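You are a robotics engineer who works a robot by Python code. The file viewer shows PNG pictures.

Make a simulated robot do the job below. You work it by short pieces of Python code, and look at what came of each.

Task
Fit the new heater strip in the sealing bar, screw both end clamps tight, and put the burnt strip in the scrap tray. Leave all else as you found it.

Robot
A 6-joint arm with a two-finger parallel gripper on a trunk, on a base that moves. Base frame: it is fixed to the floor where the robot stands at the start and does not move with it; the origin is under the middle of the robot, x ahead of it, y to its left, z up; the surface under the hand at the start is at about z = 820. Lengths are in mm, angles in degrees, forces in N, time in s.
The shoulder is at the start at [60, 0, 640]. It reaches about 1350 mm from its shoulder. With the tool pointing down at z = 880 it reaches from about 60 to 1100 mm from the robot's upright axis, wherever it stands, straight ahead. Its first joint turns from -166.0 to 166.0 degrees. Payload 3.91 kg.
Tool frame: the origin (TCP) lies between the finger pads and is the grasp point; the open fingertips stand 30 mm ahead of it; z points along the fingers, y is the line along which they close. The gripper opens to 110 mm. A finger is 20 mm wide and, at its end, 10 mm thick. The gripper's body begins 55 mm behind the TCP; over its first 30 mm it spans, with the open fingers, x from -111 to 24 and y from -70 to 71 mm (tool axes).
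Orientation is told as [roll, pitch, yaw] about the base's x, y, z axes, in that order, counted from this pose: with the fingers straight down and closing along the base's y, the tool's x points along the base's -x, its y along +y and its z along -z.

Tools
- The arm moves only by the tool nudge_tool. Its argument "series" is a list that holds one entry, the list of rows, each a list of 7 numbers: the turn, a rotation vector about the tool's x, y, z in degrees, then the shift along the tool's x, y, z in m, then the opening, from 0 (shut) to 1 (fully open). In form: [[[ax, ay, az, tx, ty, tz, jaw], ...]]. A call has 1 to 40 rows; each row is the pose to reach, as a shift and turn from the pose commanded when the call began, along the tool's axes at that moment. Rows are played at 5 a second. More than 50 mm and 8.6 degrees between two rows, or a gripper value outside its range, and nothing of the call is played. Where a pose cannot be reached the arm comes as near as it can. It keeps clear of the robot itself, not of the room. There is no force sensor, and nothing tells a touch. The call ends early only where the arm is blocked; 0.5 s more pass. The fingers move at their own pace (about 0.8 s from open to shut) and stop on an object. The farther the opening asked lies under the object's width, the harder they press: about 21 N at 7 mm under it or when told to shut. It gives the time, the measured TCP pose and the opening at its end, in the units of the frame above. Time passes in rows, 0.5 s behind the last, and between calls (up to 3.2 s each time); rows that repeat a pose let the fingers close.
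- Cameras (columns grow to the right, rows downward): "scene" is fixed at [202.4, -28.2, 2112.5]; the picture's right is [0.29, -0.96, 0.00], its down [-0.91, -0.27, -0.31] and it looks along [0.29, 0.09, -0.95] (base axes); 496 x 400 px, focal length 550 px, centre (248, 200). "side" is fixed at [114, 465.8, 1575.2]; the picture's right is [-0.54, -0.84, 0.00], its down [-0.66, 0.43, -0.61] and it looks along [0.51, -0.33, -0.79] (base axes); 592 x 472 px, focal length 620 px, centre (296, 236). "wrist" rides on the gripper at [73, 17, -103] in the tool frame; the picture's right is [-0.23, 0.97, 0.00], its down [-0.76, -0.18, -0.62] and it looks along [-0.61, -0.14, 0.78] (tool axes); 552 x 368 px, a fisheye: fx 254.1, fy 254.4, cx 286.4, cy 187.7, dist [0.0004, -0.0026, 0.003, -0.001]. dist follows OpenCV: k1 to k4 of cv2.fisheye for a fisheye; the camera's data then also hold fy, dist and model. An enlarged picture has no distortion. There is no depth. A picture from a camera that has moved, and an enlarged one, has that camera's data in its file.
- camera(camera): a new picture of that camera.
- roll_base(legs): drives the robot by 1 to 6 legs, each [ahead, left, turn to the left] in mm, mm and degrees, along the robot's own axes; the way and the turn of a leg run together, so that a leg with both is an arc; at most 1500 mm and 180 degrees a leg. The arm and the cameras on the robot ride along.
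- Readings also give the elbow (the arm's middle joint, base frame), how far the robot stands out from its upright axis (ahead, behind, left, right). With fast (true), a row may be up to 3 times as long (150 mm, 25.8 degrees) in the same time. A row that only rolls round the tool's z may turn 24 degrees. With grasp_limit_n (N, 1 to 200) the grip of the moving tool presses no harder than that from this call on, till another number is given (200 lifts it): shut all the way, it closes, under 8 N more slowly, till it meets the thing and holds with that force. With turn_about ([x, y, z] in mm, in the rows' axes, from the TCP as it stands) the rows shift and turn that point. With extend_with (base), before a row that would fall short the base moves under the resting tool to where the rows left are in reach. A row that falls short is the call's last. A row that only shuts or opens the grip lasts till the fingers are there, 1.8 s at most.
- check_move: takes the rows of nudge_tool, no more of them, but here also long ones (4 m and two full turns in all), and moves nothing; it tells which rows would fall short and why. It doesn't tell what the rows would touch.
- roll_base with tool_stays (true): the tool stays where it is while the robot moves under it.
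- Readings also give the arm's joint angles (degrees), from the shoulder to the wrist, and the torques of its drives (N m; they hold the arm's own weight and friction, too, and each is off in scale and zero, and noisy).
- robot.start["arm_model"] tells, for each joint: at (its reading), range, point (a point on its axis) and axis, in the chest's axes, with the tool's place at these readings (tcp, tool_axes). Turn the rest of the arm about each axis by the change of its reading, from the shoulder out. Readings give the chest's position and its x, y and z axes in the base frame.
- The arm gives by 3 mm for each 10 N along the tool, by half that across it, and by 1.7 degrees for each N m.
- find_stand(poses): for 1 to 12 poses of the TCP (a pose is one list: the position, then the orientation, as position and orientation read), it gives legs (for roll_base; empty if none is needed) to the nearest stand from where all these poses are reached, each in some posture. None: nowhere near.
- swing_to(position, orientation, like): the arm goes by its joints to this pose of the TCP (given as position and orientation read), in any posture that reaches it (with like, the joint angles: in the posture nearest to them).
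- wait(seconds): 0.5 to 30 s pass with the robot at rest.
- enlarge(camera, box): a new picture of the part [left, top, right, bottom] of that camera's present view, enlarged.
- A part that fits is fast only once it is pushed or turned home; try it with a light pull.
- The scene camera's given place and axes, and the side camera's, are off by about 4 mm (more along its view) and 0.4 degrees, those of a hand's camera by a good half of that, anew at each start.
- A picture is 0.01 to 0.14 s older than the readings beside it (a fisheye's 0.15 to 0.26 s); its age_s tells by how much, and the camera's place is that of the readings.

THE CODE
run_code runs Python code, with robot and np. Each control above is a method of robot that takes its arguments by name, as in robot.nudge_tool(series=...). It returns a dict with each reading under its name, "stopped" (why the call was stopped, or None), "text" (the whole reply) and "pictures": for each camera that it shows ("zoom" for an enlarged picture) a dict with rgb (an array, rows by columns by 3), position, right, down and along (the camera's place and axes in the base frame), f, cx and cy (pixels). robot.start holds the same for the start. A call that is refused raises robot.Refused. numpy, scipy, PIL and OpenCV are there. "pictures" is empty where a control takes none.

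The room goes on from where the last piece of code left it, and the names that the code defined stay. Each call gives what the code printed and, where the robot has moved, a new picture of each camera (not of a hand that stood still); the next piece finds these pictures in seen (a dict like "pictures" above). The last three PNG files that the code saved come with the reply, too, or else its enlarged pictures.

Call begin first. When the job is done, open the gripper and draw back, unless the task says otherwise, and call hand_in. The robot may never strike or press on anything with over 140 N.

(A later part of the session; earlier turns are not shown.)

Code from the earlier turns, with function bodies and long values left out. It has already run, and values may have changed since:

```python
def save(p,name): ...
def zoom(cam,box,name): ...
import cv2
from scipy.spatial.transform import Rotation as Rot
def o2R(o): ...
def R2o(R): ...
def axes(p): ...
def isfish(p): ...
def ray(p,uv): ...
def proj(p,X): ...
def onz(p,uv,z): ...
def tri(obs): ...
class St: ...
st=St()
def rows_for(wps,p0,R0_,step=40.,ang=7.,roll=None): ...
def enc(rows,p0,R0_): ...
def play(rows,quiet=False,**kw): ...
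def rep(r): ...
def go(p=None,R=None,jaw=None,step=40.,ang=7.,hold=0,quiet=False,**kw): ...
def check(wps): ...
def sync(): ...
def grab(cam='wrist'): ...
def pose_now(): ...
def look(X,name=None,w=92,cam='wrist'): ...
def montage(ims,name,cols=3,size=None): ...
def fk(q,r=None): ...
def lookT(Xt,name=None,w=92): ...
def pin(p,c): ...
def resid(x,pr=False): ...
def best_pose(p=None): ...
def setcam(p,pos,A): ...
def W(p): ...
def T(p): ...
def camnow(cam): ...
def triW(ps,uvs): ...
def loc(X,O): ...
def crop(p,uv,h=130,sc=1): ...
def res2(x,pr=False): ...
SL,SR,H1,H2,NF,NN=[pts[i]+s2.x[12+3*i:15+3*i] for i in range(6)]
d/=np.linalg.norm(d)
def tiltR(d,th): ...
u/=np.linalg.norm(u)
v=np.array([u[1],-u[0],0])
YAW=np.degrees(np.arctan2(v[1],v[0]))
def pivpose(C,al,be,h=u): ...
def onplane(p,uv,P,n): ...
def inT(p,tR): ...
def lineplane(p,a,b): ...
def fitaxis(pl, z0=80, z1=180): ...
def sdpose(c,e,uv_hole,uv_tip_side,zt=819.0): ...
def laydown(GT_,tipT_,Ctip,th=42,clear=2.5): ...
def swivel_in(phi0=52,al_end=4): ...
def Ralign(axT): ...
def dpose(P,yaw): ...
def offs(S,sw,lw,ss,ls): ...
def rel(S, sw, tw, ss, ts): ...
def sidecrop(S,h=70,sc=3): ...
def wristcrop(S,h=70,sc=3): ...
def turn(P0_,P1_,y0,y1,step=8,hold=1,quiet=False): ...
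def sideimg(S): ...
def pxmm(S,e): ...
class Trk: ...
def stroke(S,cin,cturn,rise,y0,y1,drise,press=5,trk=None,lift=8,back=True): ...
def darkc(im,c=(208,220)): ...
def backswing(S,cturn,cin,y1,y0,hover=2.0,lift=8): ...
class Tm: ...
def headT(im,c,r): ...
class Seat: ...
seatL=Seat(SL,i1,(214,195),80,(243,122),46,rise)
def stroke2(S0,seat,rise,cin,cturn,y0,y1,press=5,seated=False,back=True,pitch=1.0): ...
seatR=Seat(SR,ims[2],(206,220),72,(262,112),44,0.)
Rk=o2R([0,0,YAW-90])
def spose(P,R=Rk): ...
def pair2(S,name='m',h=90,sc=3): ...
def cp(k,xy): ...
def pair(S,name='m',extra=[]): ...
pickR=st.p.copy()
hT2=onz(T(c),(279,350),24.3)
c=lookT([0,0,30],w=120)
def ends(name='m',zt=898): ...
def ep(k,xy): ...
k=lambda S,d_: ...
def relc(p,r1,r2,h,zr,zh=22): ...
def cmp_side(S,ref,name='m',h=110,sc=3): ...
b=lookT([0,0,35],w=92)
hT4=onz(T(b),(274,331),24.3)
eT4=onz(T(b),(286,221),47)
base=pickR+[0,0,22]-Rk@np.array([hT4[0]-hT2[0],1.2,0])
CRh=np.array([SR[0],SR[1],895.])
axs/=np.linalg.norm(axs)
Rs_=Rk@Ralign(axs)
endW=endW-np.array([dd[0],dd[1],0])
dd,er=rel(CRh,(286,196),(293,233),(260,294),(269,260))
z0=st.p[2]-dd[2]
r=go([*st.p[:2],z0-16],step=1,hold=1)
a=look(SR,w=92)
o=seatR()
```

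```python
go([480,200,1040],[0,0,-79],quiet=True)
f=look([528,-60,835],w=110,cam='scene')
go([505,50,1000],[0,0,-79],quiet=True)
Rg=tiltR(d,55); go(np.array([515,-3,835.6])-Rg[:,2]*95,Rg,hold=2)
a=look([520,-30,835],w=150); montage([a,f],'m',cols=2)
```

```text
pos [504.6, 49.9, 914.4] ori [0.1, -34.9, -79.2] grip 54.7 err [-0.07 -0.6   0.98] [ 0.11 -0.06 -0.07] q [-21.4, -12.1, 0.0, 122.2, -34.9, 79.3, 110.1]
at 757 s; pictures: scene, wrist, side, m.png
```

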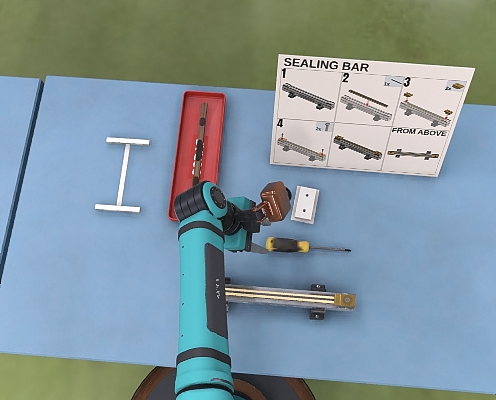

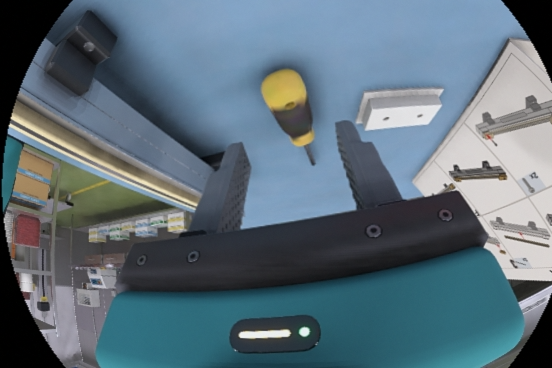

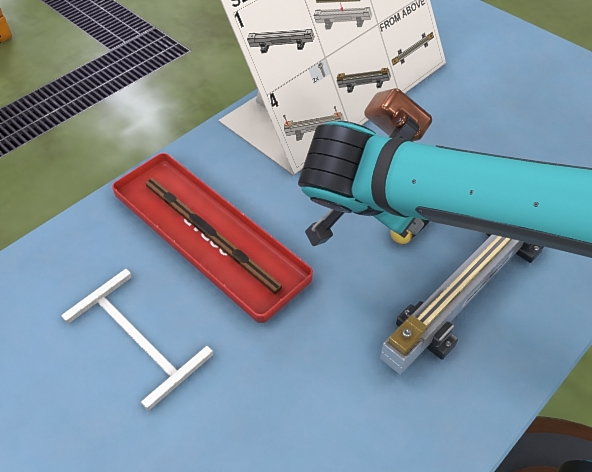

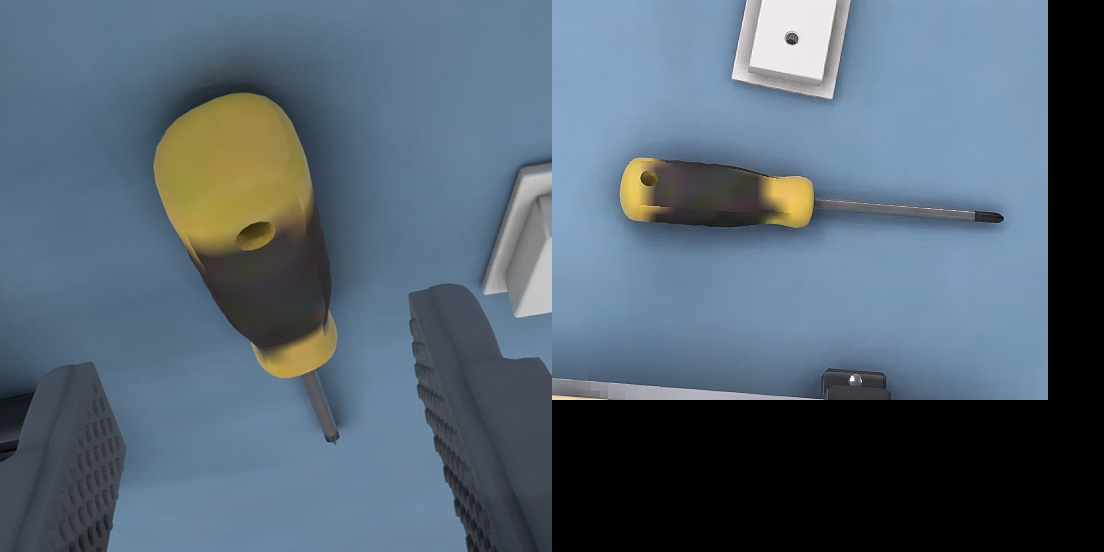

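```python
hh,er=triW([a,f],[(255,236),(96,179)]); tp_=onz(W(f),(452,218),826.); print(hh,er,tp_,np.linalg.norm((hh-tp_)[:2]))
d1=tp_-hh; d1[2]=0; d1/=np.linalg.norm(d1); print(d1)
G0=hh+20.0*d1; G0[2]=835.6; Rg=tiltR(d1,55); pg=G0-Rg[:,2]*19.5
go(pg-Rg[:,2]*35,Rg,step=25,quiet=True); go(pg+[0.5,0,0.8],Rg,step=12,hold=1)
a=look(G0,w=200); t,R=best_pose(a); print('G in tool',R.T@(G0-t), proj(W(a),hh))
go(jaw=0.0,hold=5)
b=look(G0,w=200)
GT=np.array([0,0,20.]); L=170.
C=swivel_in()
c=lookT([-130,0,125],w=92); e=look(C,w=120,cam='side'); montage([a,b,c,e],'m',cols=2); print(proj(W(e),C+14*u))
```

```text
[512.4   18.64 850.58] [0.68 0.68] [ 552.32 -167.47  826.  ] 190.34835207427858
[ 0.21 -0.98  0.  ]
pos [514.1, 10.0, 854.0] ori [0.0, -34.8, -77.9] grip 54.7 err [-0.65 -0.02  1.63] [ 0.2   0.04 -0.01] q [-16.1, -10.5, 0.0, 127.6, -37.2, 70.1, 109.4]
G in tool [ 1.15 -0.02 20.75] [266.42 319.56]
pos [514.0, 9.8, 853.7] ori [-0.1, -34.8, -77.8] grip 32.9 err [-0.75 -0.22  1.33] [0.18 0.12 0.04] q [-16.1, -10.5, 0.0, 127.6, -37.3, 70.1, 109.3]
pos [334.1, 216.0, 1046.6] ori [0.2, 37.2, -77.5] grip 32.8 err [-1.25 -1.96  1.42] [ 0.23 -0.11 -0.  ] q [-17.6, -27.7, 0.0, 120.0, 37.2, 84.8, 92.7]
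[258.9  270.96]
at 770 s; pictures: scene, wrist, side, m.png
```

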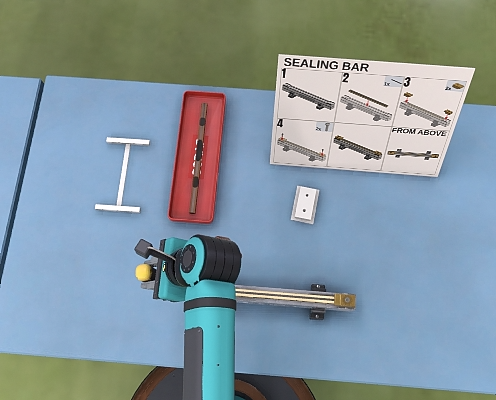

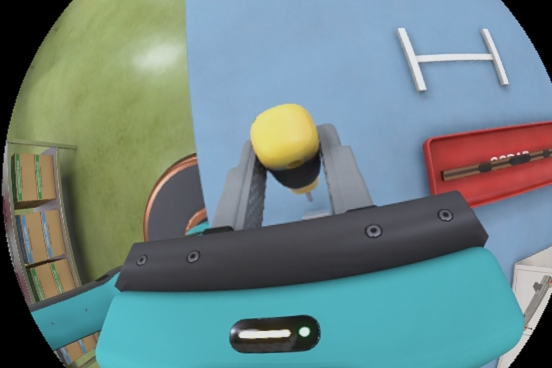

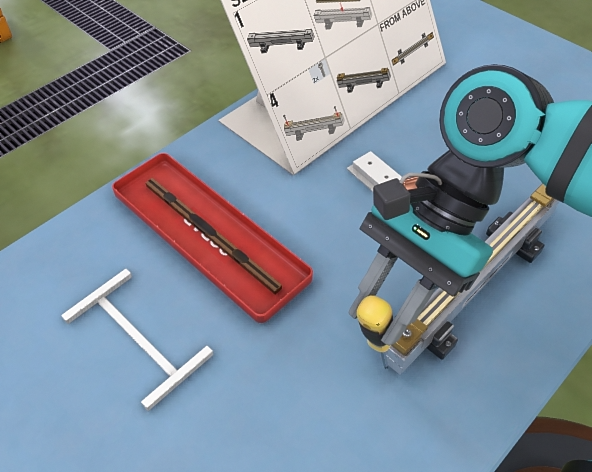

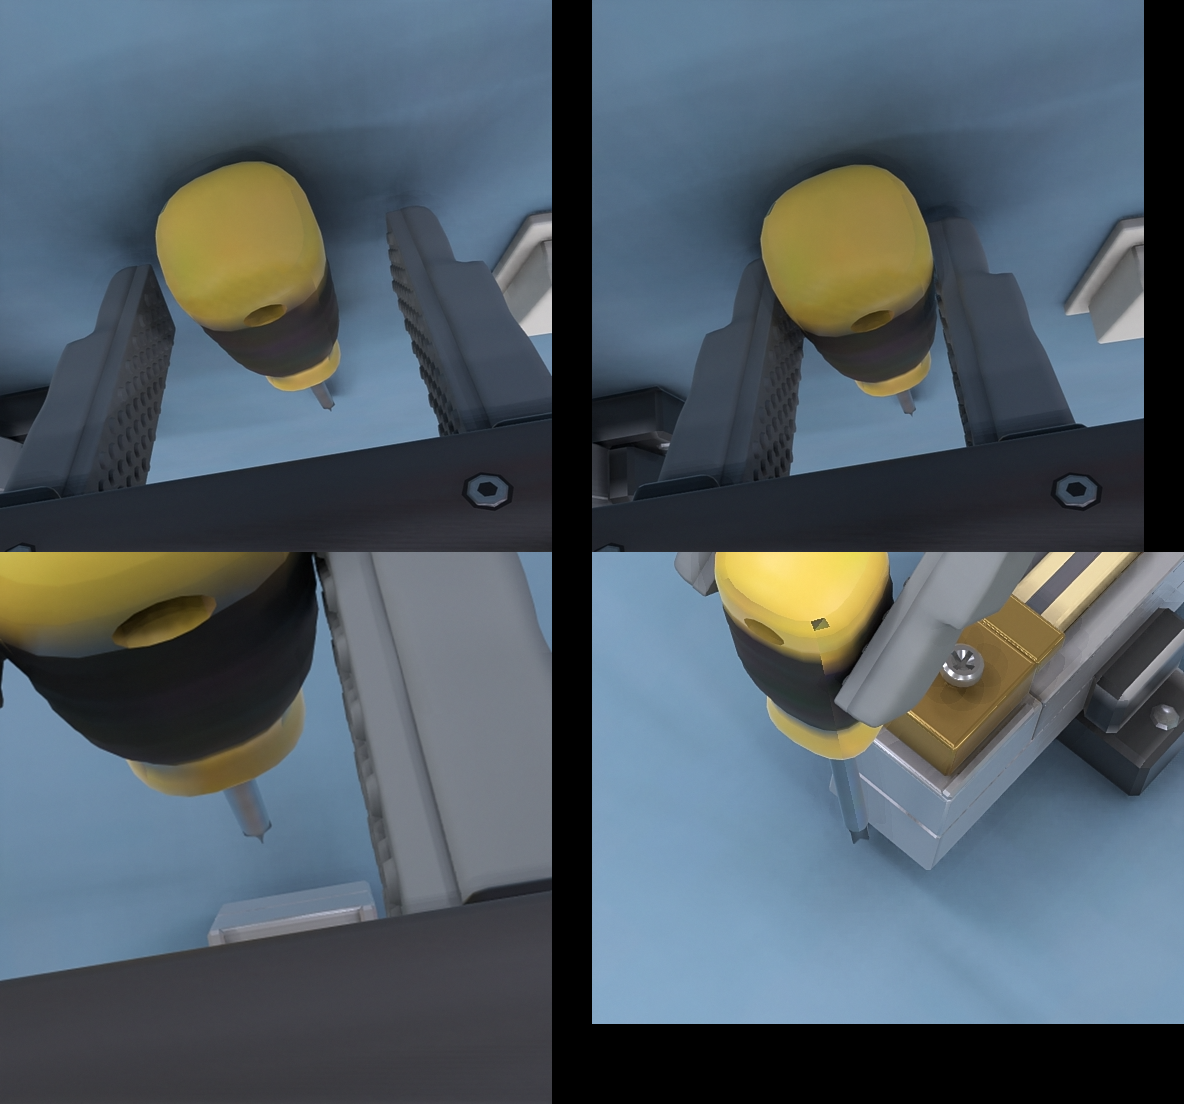

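```python
C=C+4*v
rows=rows_for([(*pivpose(C+14*u,15,37),0),(*pivpose(C,15,37),0)],st.p,st.R,step=4)
rows+=[(*pivpose(C,15,be),0) for be in np.linspace(35,0,18)]
rows+=[(*pivpose(C+u,al,0),0) for al in np.arange(14,1.4,-1.25)]
play(rows+[rows[-1]])
go(st.p+15*u,step=8,quiet=True); go(st.p+[0,0,55],quiet=True); go([450,120,1105],[0,0,YAW-90],quiet=True)
ms3=[]
for yw in (-90,0,90,150):
    go([450,120,1090],[0,0,YAW+yw],hold=2,quiet=True)
    t,R=pose_now()
    e=look(t+R@[0,0,140],w=98,cam='side'); c=lookT([0,0,150],w=92); ms3.append((e,c))
montage([m[0]['rgb'][:,146:446] for m in ms3]+[ms3[0][1]['rgb'][100:,126:426]],'m',cols=5)
```

```text
pos [346.9, 179.6, 1055.6] ori [-0.3, 0.8, -77.4] grip 31.4 err [-1.04  0.35  0.66] [0.72 0.47 0.22] q [-31.6, -24.9, 0.0, 113.0, 0.8, 91.9, 109.2]
at 791 s; pictures: scene, wrist, side, m.png
```

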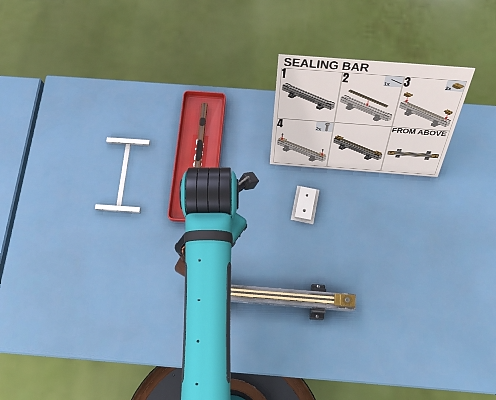

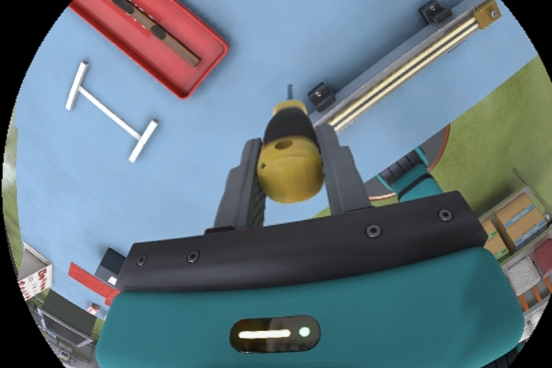

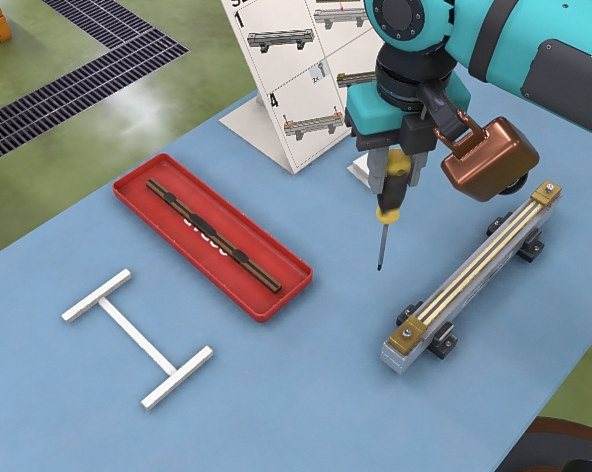

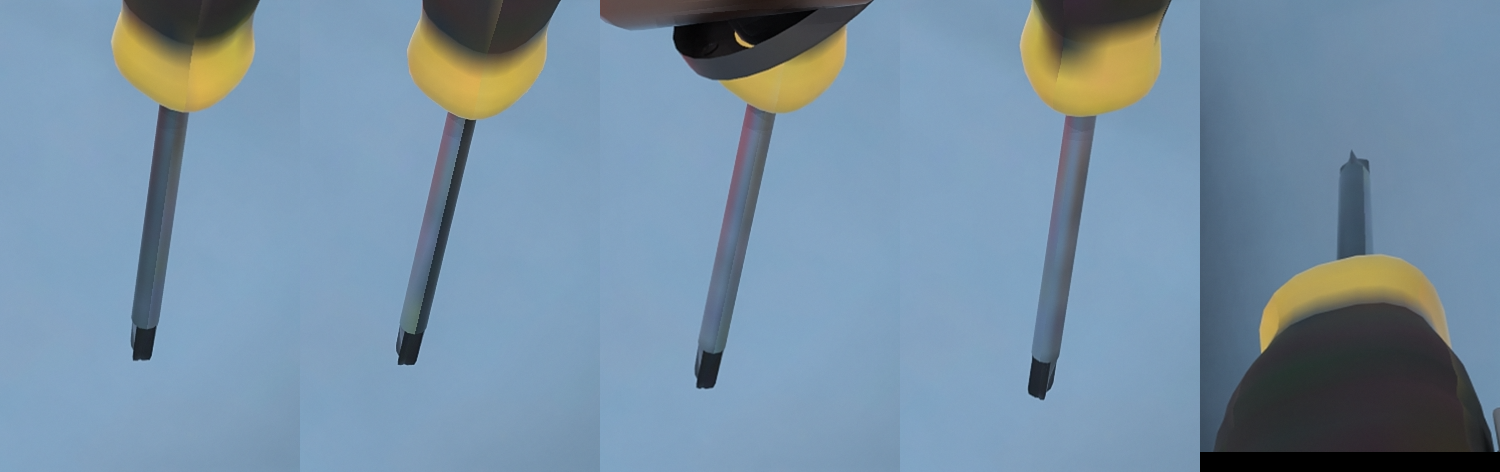

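```python
ps=[inT(e,best_pose(c)) for e,c in ms3]
tp=[(288,358),(253,362),(252,386),(284,397)]; cl=[(320,110),(308,118),(308,112),(327,117)]
X,er=tri(list(zip(ps,tp))); print(X,er)
pl=[lineplane(p,a,b) for p,a,b in zip(ps,tp,cl)]+[lineplane(T(ms3[0][1]),(280.5,275),(281,355))]
A0,A1=fitaxis(pl,100,189); print(np.degrees((A1-A0)[:2]/89))
tipT=np.array([A1[0],A1[1],X[2]+0.4]); axT=(A1-A0)/np.linalg.norm(A1-A0); print(tipT, A0-axT*80)
rise=4.05; S=SL+[0,0,rise]
go(*dpose(S+[0,0,35],YAW+180),quiet=True)
corr=np.array([0.8,1.0,0])
go(*dpose(S+corr+[0,0,4],YAW+180),step=8,hold=2)
pair(S)
```

```text
[ -5.87  -0.21 190.89] [0.73 0.53 0.69 0.61]
100 [-2.23  0.01] [ 0.04 -0.1   0.07 -0.22 -0.12]
189 [-5.9  -0.12] [-0.69 -0.46 -0.35 -0.31  0.23]
[-2.36 -0.08]
[ -5.9   -0.12 191.29] [ 1.07  0.12 20.07]
pos [348.7, 151.3, 1097.2] ori [-0.3, 2.1, -167.7] grip 31.3 err [-0.26 -0.02  0.14] [ 0.32  0.34 -0.07] q [-27.8, -26.3, 0.0, 109.4, -0.5, 94.6, -164.5]
at 794 s; pictures: scene, wrist, side, m.png
```

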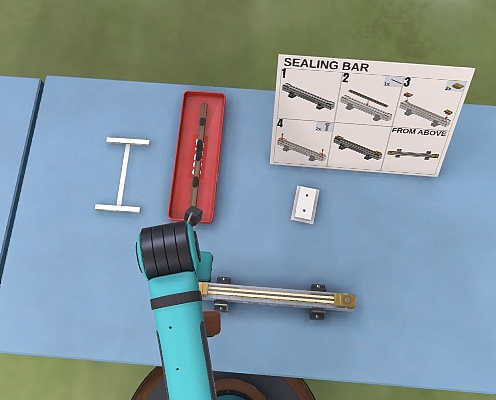

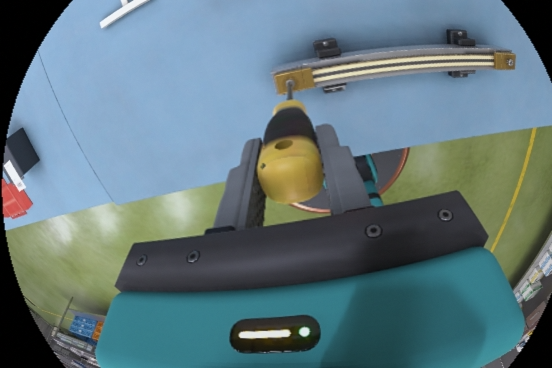

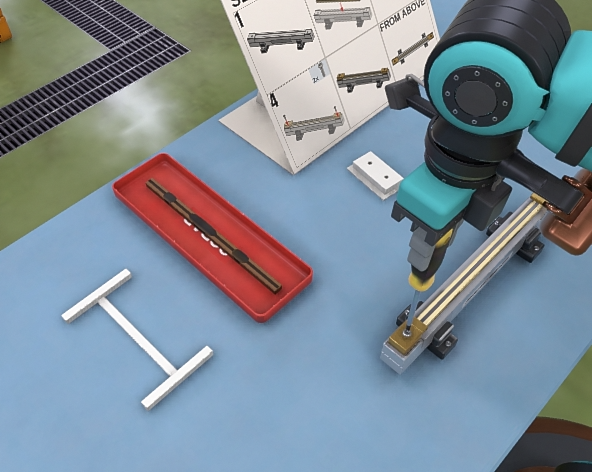

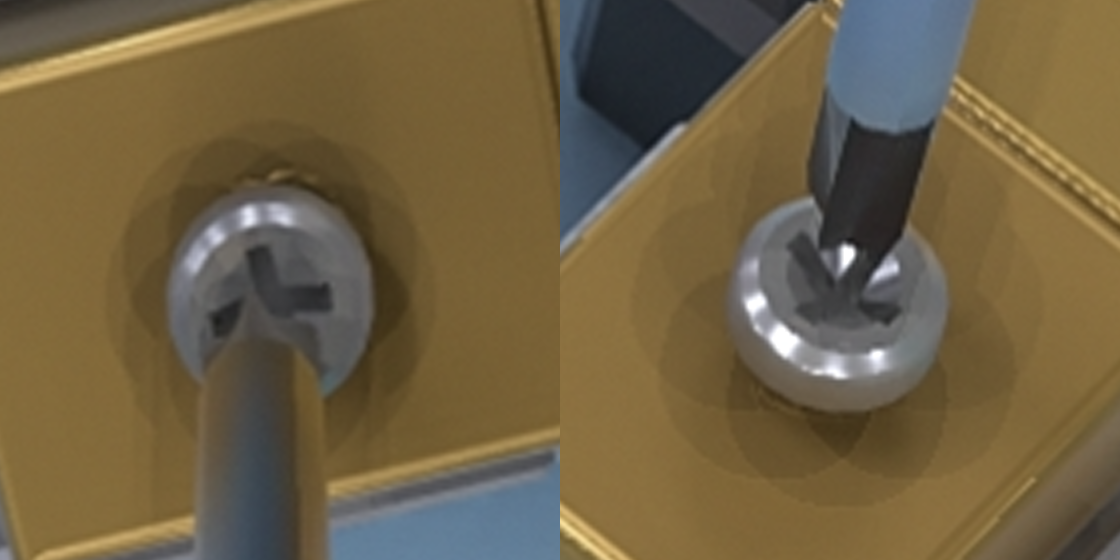

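```python
corr=np.array([0.8,0.6,0]); ims=[]
for dz in (0,-2.5,-5):
    r=go(*dpose(S+corr+[0,0,dz],YAW+180),step=1.5,hold=2); o=seatL(); print(r['joint torques'],o['d'],o['rise'],o['q']); ims.append(o['im'])
ims.append(wristcrop(S)); montage(ims,'m',cols=4)
```

```text
pos [349.5, 149.4, 1093.6] ori [-0.3, 2.2, -167.7] grip 31.3 err [ 0.54 -1.52  0.54] [ 0.34  0.24 -0.07] q [-27.9, -26.4, 0.0, 109.9, -0.5, 94.2, -164.4]
[-3.92, -0.07, 0.69, -24.05, 0.34, 0.27, 0.18] [  4 -24] 4.05 (0.99, 0.84)
pos [348.5, 149.3, 1089.7] ori [-0.3, 2.2, -167.7] grip 31.3 err [-0.46 -1.62 -0.86] [ 0.34  0.24 -0.07] q [-27.8, -26.5, 0.0, 110.2, -0.4, 94.0, -164.5]
[-2.4, -0.2, 0.85, -24.22, 0.37, 0.23, 0.16] [ 7 -6] 4.05 (0.99, 0.91)
pos [348.0, 149.5, 1089.3] ori [-0.1, 2.4, -167.6] grip 31.3 err [-0.96 -1.42  1.24] [0.19 0.   0.03] q [-27.9, -26.5, 0.0, 110.3, -0.6, 93.9, -164.4]
[-3.54, 1.77, 0.84, -22.48, 0.46, 0.48, 0.14] [ 8 -1] 4.01 (0.99, 0.92)
at 797 s; pictures: scene, wrist, side, m.png
```

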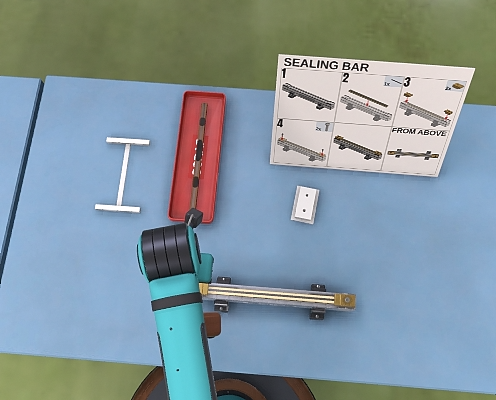

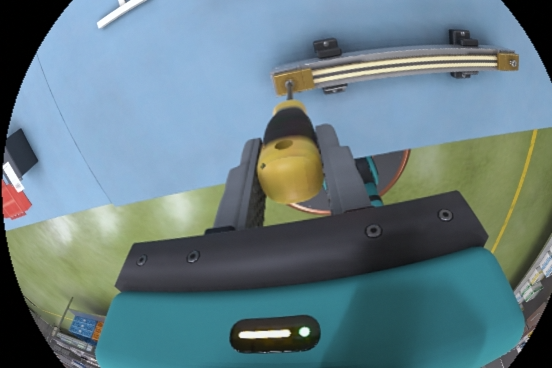

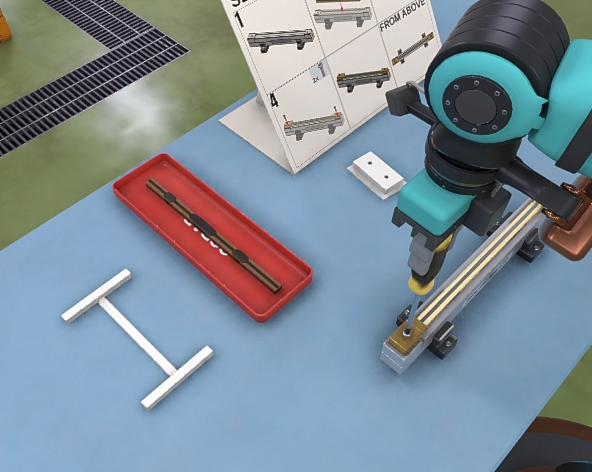

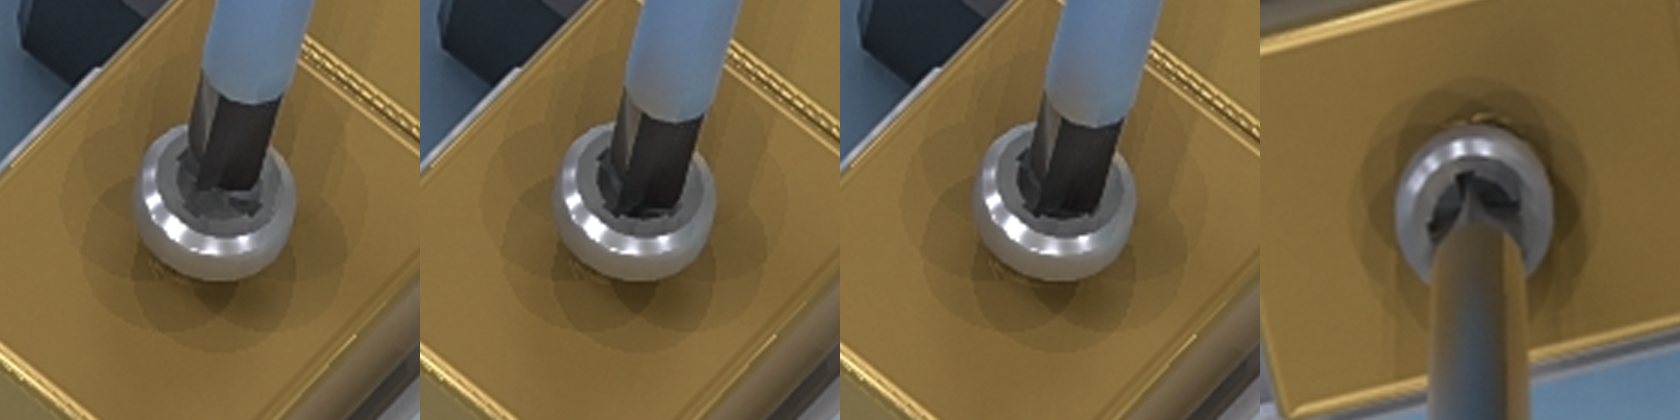

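```python
def stroke3(S0,seat,rise,cin,cturn,y0,y1,press=5.5,seated=False,back=True,pitch=1.0,y0n=None):
    S=S0+[0,0,rise]; Pi=S+np.array([cin[0],cin[1],0]); Pt=S+np.array([cturn[0],cturn[1],0]); dr=(y1-y0)/360*pitch
    if not seated: go(*dpose(Pi+[0,0,-5],y0),step=1.5,hold=1,quiet=True)
    o1=seat()
    if abs(o1['d'][0])>10 or o1['d'][1]<-7: print('NOT SEATED',o1['d'],o1['q'],o1['rise']); return False,[o1['im']],o1['rise']
    r=turn(Pt+[0,0,-press],Pt+[0,0,-press+dr],y0,y1,step=7.5,quiet=True)
    o2=seat(); ims=[o1['im'],o2['im']]; o3=o2
    if back:
        backswing(S+[0,0,dr],cturn,cin,y1,y0 if y0n is None else y0n); o3=seat(); ims.append(o3['im'])
    print('seat',o1['d'],o1['rise'],'| end',o2['d'],o2['rise'],o2['q'],'t7',r['joint torques'][6],'t4',r['joint torques'][3],'| hover',o3['d'],o3['rise'],o3['q'])
    return abs(o2['d'][0])<=11 and o2['d'][1]>=-9,ims,o3['rise']
corr=np.array([1.0,0.9,0])
ok,ims,nr=stroke3(SL,seatL,rise,corr,(0.8,1.0),YAW+180,YAW-90,seated=True,y0n=YAW+182)
montage(ims+[wristcrop(S)],'m',cols=4); print(ok,nr)
```

```text
seat [ 8 -1] 4.01 | end [ 4 -1] 3.32 (0.99, 0.99) t7 0.33 t4 -19.7 | hover [ 17 -46] 3.32 (0.99, 0.81)
True 3.32
at 814 s; pictures: scene, wrist, side, m.png
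```

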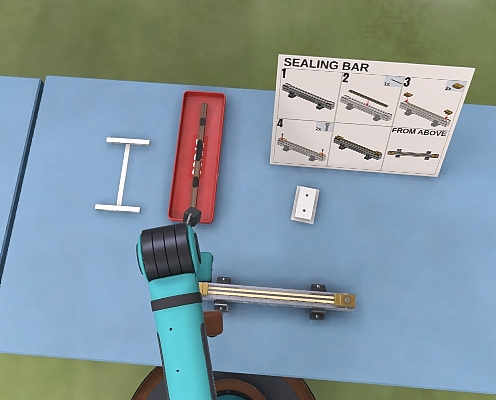

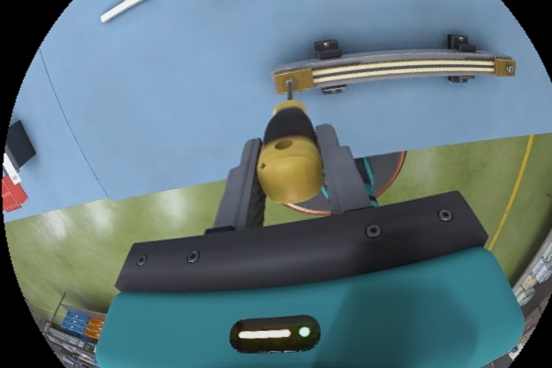

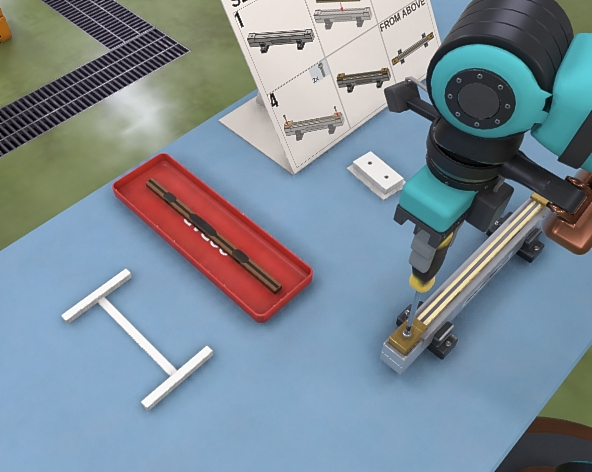

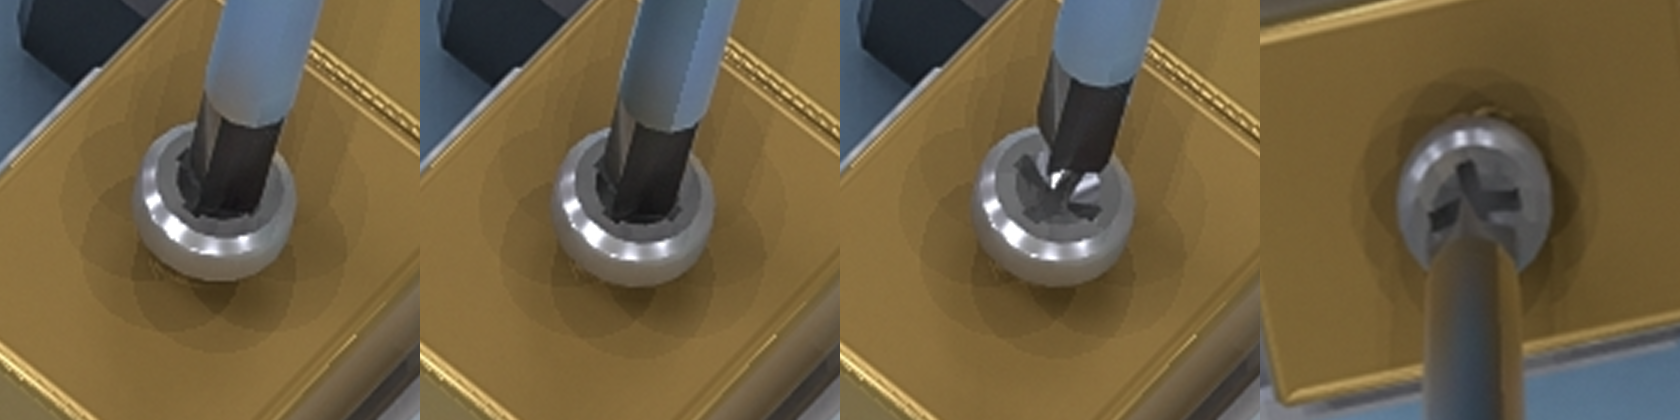

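```python
rise=nr; allim=[]
for k in range(4):
    ok,ims,nr=stroke3(SL,seatL,rise,corr,(0.8,1.0),YAW+182,YAW-90); allim+=ims
    if not ok or rise-nr<0.4 or nr<0.9: rise=nr; break
    rise=nr
montage(allim,'m',cols=6,size=260); print(rise)
```

```text
seat [0 0] 3.32 | end [4 0] 2.51 (0.99, 0.99) t7 0.14 t4 -21.25 | hover [ 31 -24] 2.51 (0.98, 0.85)
seat [ 7 -1] 2.51 | end [ 4 -1] 1.79 (0.99, 0.98) t7 0.12 t4 -19.84 | hover [ 26 -36] 1.79 (0.98, 0.82)
seat [5 2] 1.79 | end [7 1] 1.07 (0.98, 0.97) t7 0.22 t4 -20.83 | hover [ 34 -28] 1.07 (0.97, 0.84)
seat [6 1] 1.07 | end [ 4 -1] 0.25 (0.98, 0.97) t7 0.25 t4 -21.47 | hover [ 30 -28] 0.38 (0.97, 0.88)
0.38
at 891 s; pictures: scene, wrist, side, m.png
```

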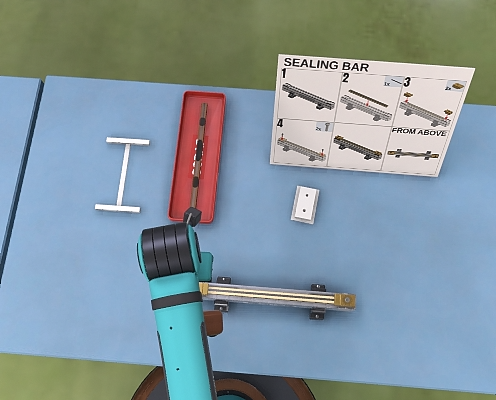

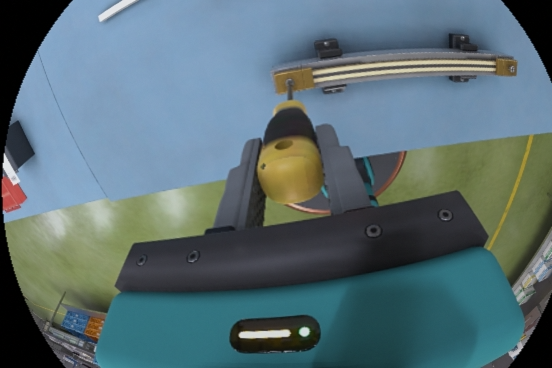

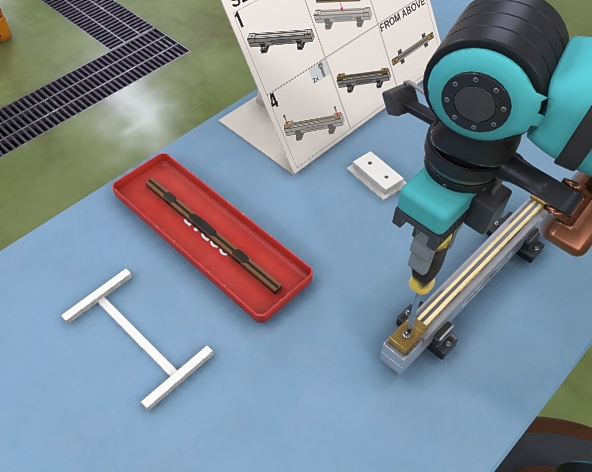

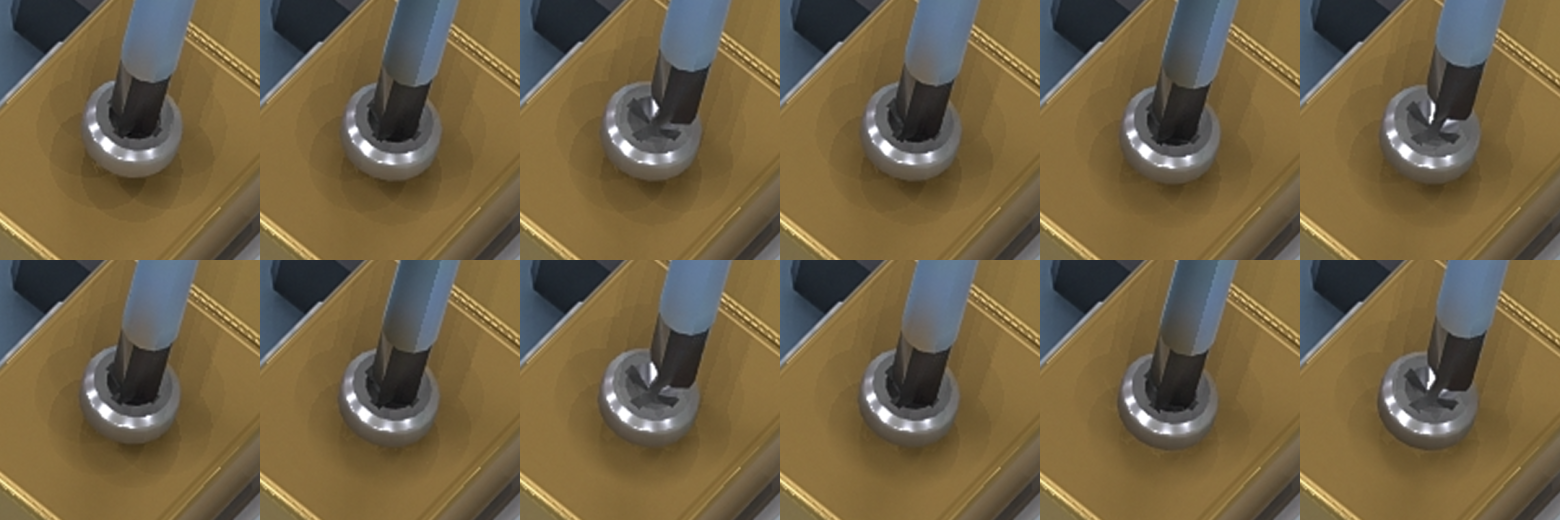

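```python
rise=0.3; S=SL+[0,0,rise]; corr=np.array([1.8,1.1,0])
go(*dpose(S+corr+[0,0,2],YAW+182),hold=1,quiet=True); go(*dpose(S+corr+[0,0,-5.5],YAW+182),step=1.5,hold=1,quiet=True)
o=seatL(); print(o['d'],o['rise'])
def t7(n=5): 
    rs=[st.last]+[robot.wait(seconds=0.5) for _ in range(n-1)]
    return round(float(np.mean([r['joint torques'][6] for r in rs])),3), round(float(np.mean([r['joint torques'][3] for r in rs])),1)
def yawerr(): return round(float(np.degrees(Rot.from_matrix(o2R(st.last['orientation'])@st.R.T).as_rotvec())[2]),2)
def tighten(P,y,steps,seat,S,t0,lim=0.15):
    ims=[];tot=0
    for s_ in steps:
        r=turn(P,P,y,y-s_,step=5,quiet=True); y-=s_; tot+=s_; o=seat(); tt=t7()
        print(tot,'t7,t4',tt,'yawerr',yawerr(),'grip',r['grip_width'],o['d'],o['rise']); ims.append((o['im'],wristcrop(S,45,3)))
        if abs(tt[0]-t0)>lim or o['d'][1]<-10: break
    return y,ims
if abs(o['d'][0])<=10 and o['d'][1]>=-7:
    t0=t7(8)[0]; print('t0',t0)
    P=S+np.array([1.1,1.0,-6.5])
    y,ims=tighten(P,YAW+182,[30,30,15,10,10,10,10,10,10,10,10,10],seatL,S,t0)
    montage([i[1] for i in ims],'m',cols=6); montage([i[0] for i in ims],'n',cols=6,size=260)
```

```text
[ 2 -1] 0.25
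t0 0.19
30 t7,t4 (0.17, -17.7) yawerr 0.13 grip 31.3 [-1  0] 0.25
60 t7,t4 (0.214, -19.6) yawerr -0.09 grip 31.3 [ 4 -2] 0.12
75 t7,t4 (0.21, -20.1) yawerr -0.08 grip 31.3 [ 5 -2] 0.12
85 t7,t4 (0.228, -20.1) yawerr 0.31 grip 31.3 [ 5 -1] 0.12
95 t7,t4 (0.23, -19.6) yawerr -0.09 grip 31.3 [2 1] 0.12
105 t7,t4 (0.208, -20.0) yawerr 0.12 grip 31.3 [-1  1] 0.12
115 t7,t4 (0.258, -19.7) yawerr 0.52 grip 31.3 [1 1] 0.12
125 t7,t4 (0.31, -19.9) yawerr 0.22 grip 31.3 [1 1] 0.12
135 t7,t4 (0.292, -20.0) yawerr 0.33 grip 31.3 [4 2] 0.12
145 t7,t4 (0.312, -18.3) yawerr 0.22 grip 31.3 [6 0] 0.12
155 t7,t4 (0.252, -19.8) yawerr 0.52 grip 31.3 [6 1] 0.12
165 t7,t4 (0.34, -20.2) yawerr 0.42 grip 31.3 [5 1] 0.12
at 935 s; pictures: scene, wrist, side, m.png, n.png
```

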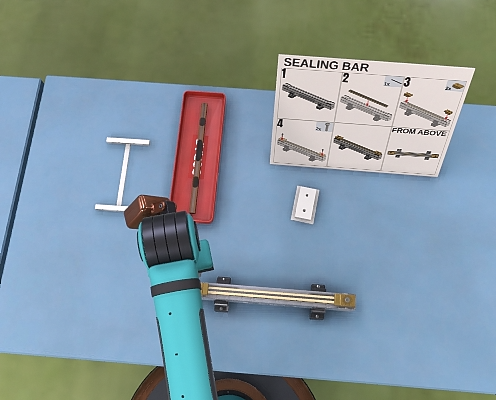

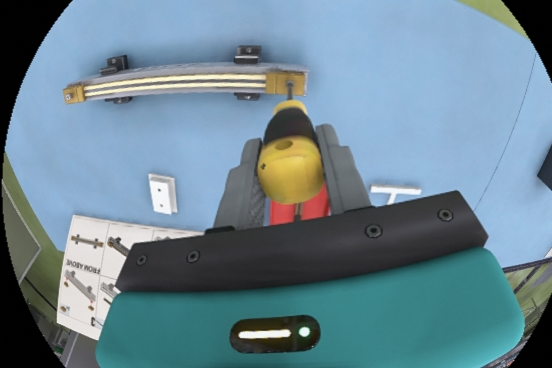

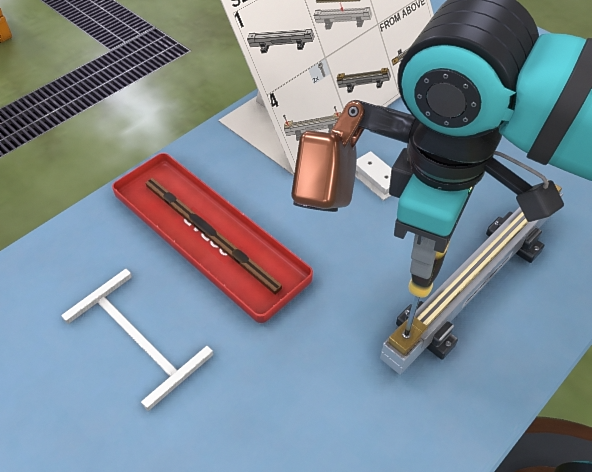

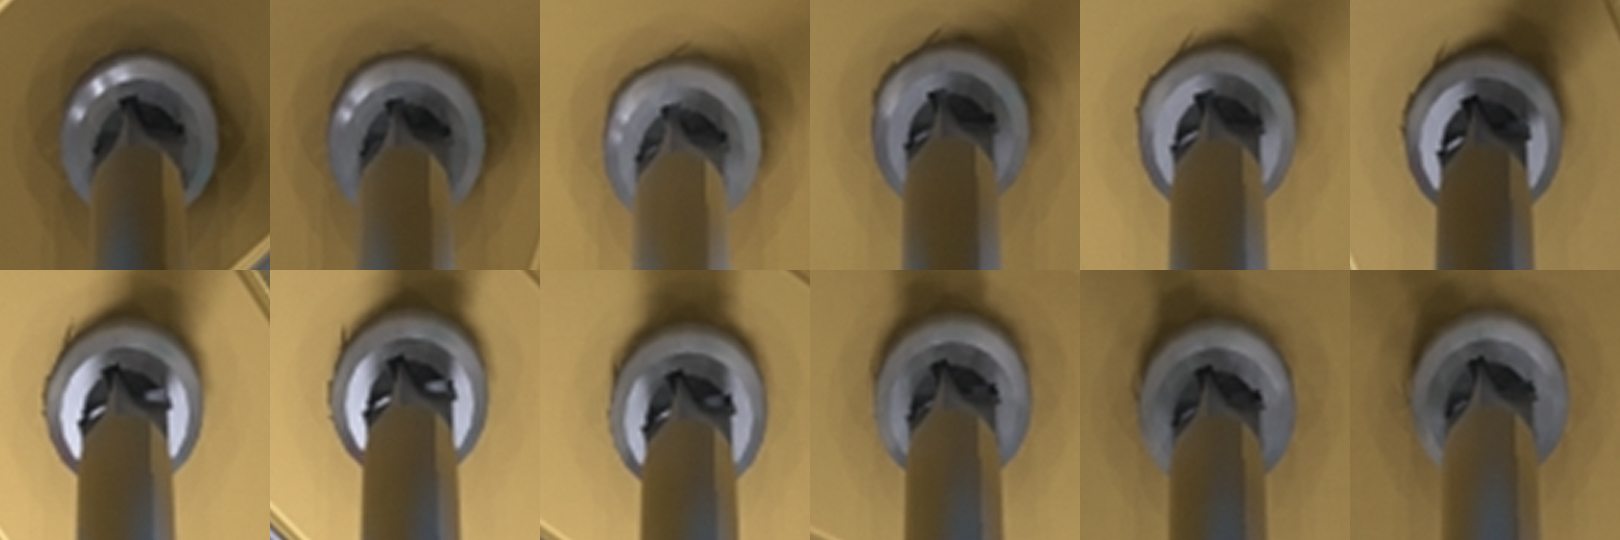

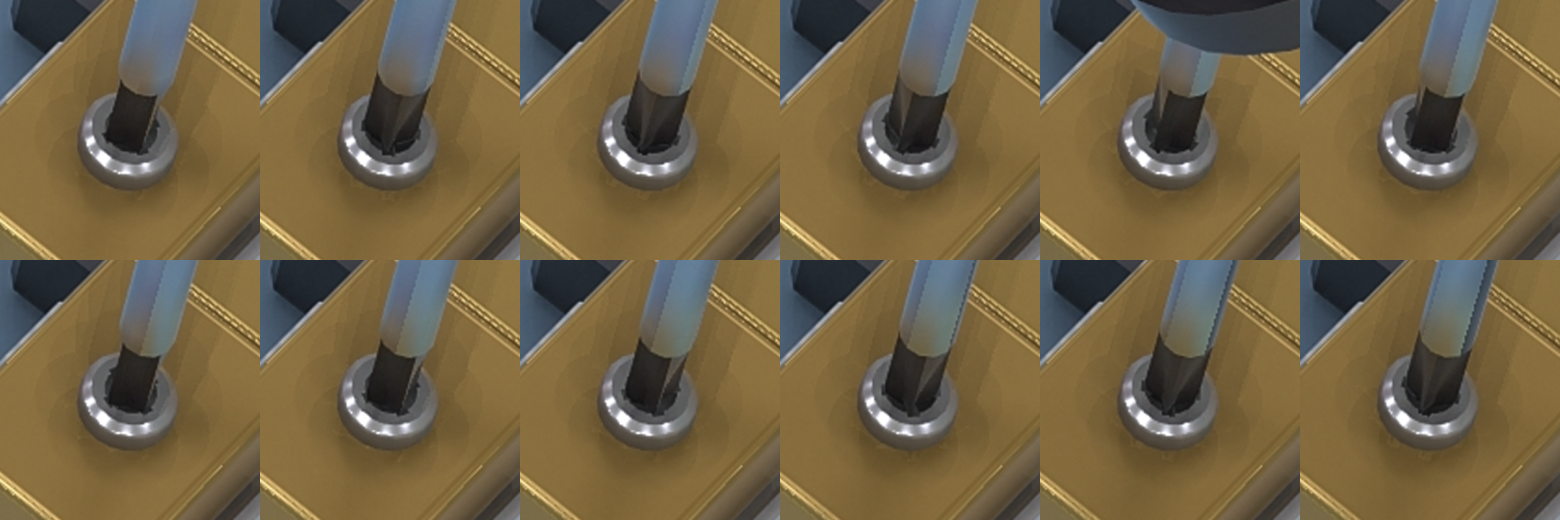

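```python
print('now',t7(24))
def tighten(P,y,steps,seat,S,t0,lim=0.15,n=16):
    ims=[];tot=0
    for s_ in steps:
        r=turn(P,P,y,y-s_,step=5,quiet=True); y-=s_; tot+=s_; o=seat(); tt=t7(n)
        print(tot,'t7,t4',tt,'yawerr',yawerr(),'grip',r['grip_width'],o['d'],o['rise']); ims.append((o['im'],wristcrop(S,45,3)))
        if abs(tt[0]-t0)>lim or o['d'][1]<-10 or r['grip_width']>32.3: break
    return y,ims
y,ims=tighten(P,y,[10]*6,seatL,S,t0,lim=0.3); print(y)
montage([i[1] for i in ims]+[cv2.resize(i[0],(270,270)) for i in ims],'m',cols=len(ims))
```

```text
now (0.337, -19.9)
10 t7,t4 (0.359, -19.8) yawerr 0.51 grip 31.3 [5 1] 0.12
20 t7,t4 (0.332, -19.7) yawerr 0.72 grip 31.3 [3 1] 0.12
30 t7,t4 (0.38, -21.3) yawerr 1.0 grip 31.3 [9 0] 0.12
40 t7,t4 (0.366, -21.3) yawerr 0.81 grip 31.3 [-49 -33] 0.12
-10.619399309757625
at 981 s; pictures: scene, wrist, side, m.png
```

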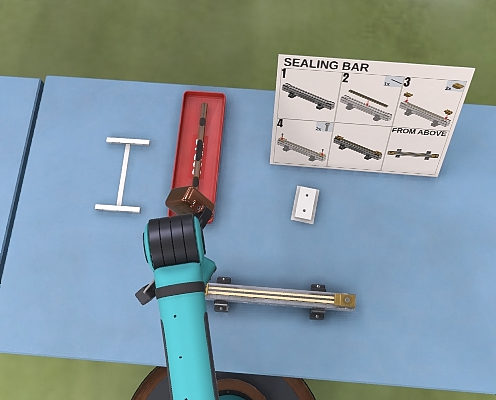

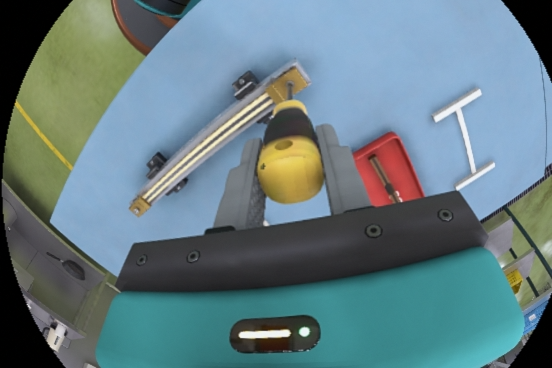

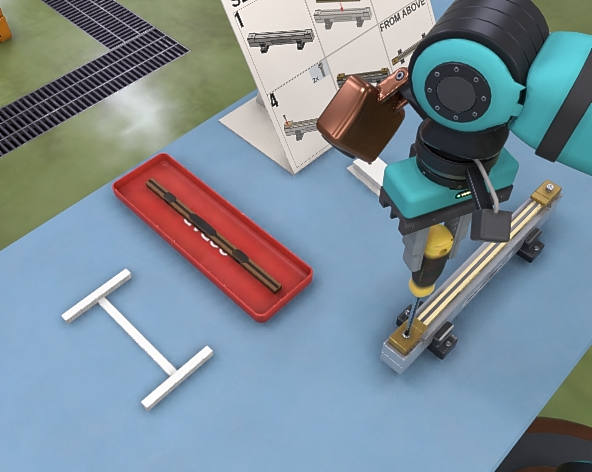

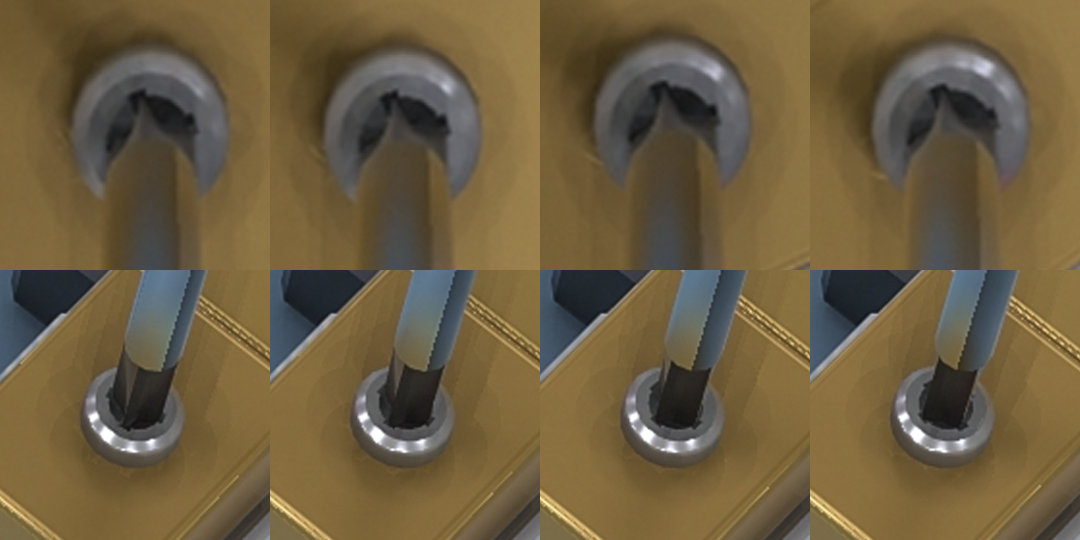

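```python
def tighten(P,y,steps,seat,S,t0,lim=0.15,n=16):
    ims=[];tot=0
    for s_ in steps:
        r=turn(P,P,y,y-s_,step=5,quiet=True); y-=s_; tot+=s_; o=seat(); tt=t7(n); lag=r['position'][2]-st.p[2]
        print(tot,'t7,t4',tt,'yawerr',yawerr(),'grip',r['grip_width'],o['d'],o['q'],o['rise'],round(lag,1)); ims.append((o['im'],wristcrop(S,45,3)))
        if abs(tt[0]-t0)>lim or (o['d'][1]<-10 and abs(o['d'][0])<30) or r['grip_width']>32.0: break
    return y,ims
y,ims=tighten(P,y,[15]*5,seatL,S,t0,lim=0.3); print(y)
montage([i[1] for i in ims]+[cv2.resize(i[0],(270,270)) for i in ims],'m',cols=len(ims))
```

```text
15 t7,t4 (0.401, -21.5) yawerr 0.81 grip 31.3 [-48 -33] (0.98, 0.72) 0.12 3.0
30 t7,t4 (0.565, -21.3) yawerr 1.31 grip 31.3 [ 9 -1] (0.98, 0.79) 0.12 3.0
-40.619399309757625
at 999 s; pictures: scene, wrist, side, m.png
```

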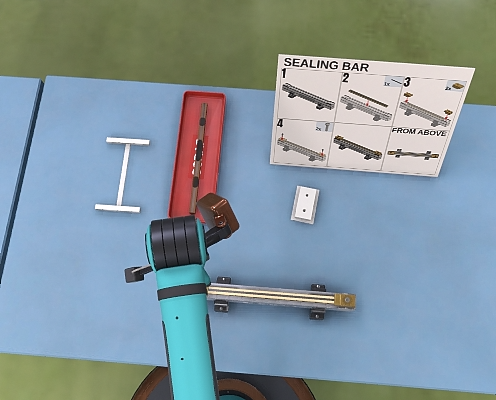

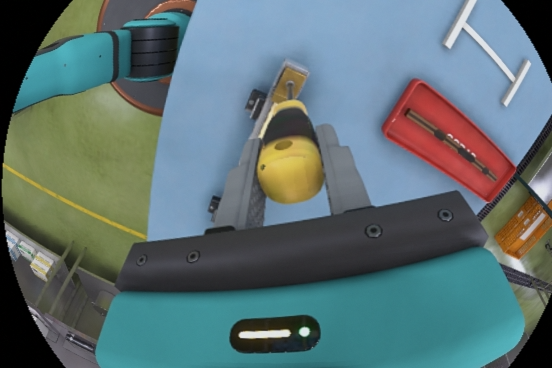

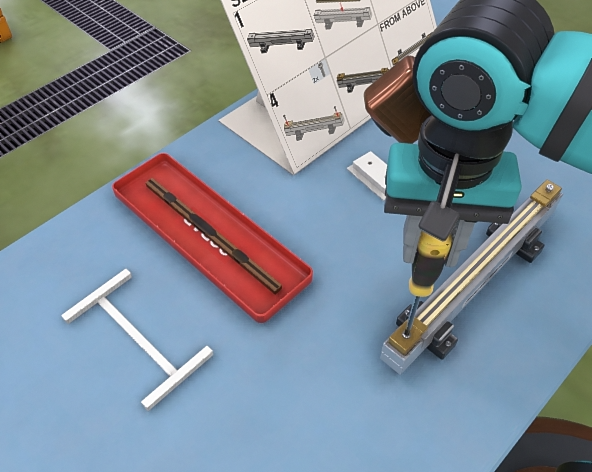

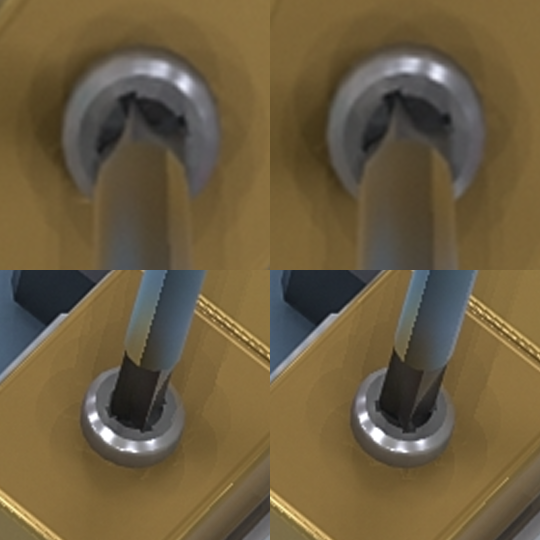

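```python
e0=look(S,w=98,cam='side'); w0=lookT([0,0,60],w=120)
y,ims=tighten(P,y,[3],seatL,S,t0,lim=0.6)
e1_=look(S,w=98,cam='side'); w1=lookT([0,0,60],w=120)
uv=np.round(proj(W(e0),S)); montage([crop(e0,uv,35,8),crop(e1_,uv,35,8),w0,w1],'m',cols=2)
```

```text
3 t7,t4 (0.477, -21.4) yawerr 1.41 grip 31.3 [8 0] (0.98, 0.81) 0.12 2.6
at 1007 s; pictures: scene, wrist, side, m.png
```

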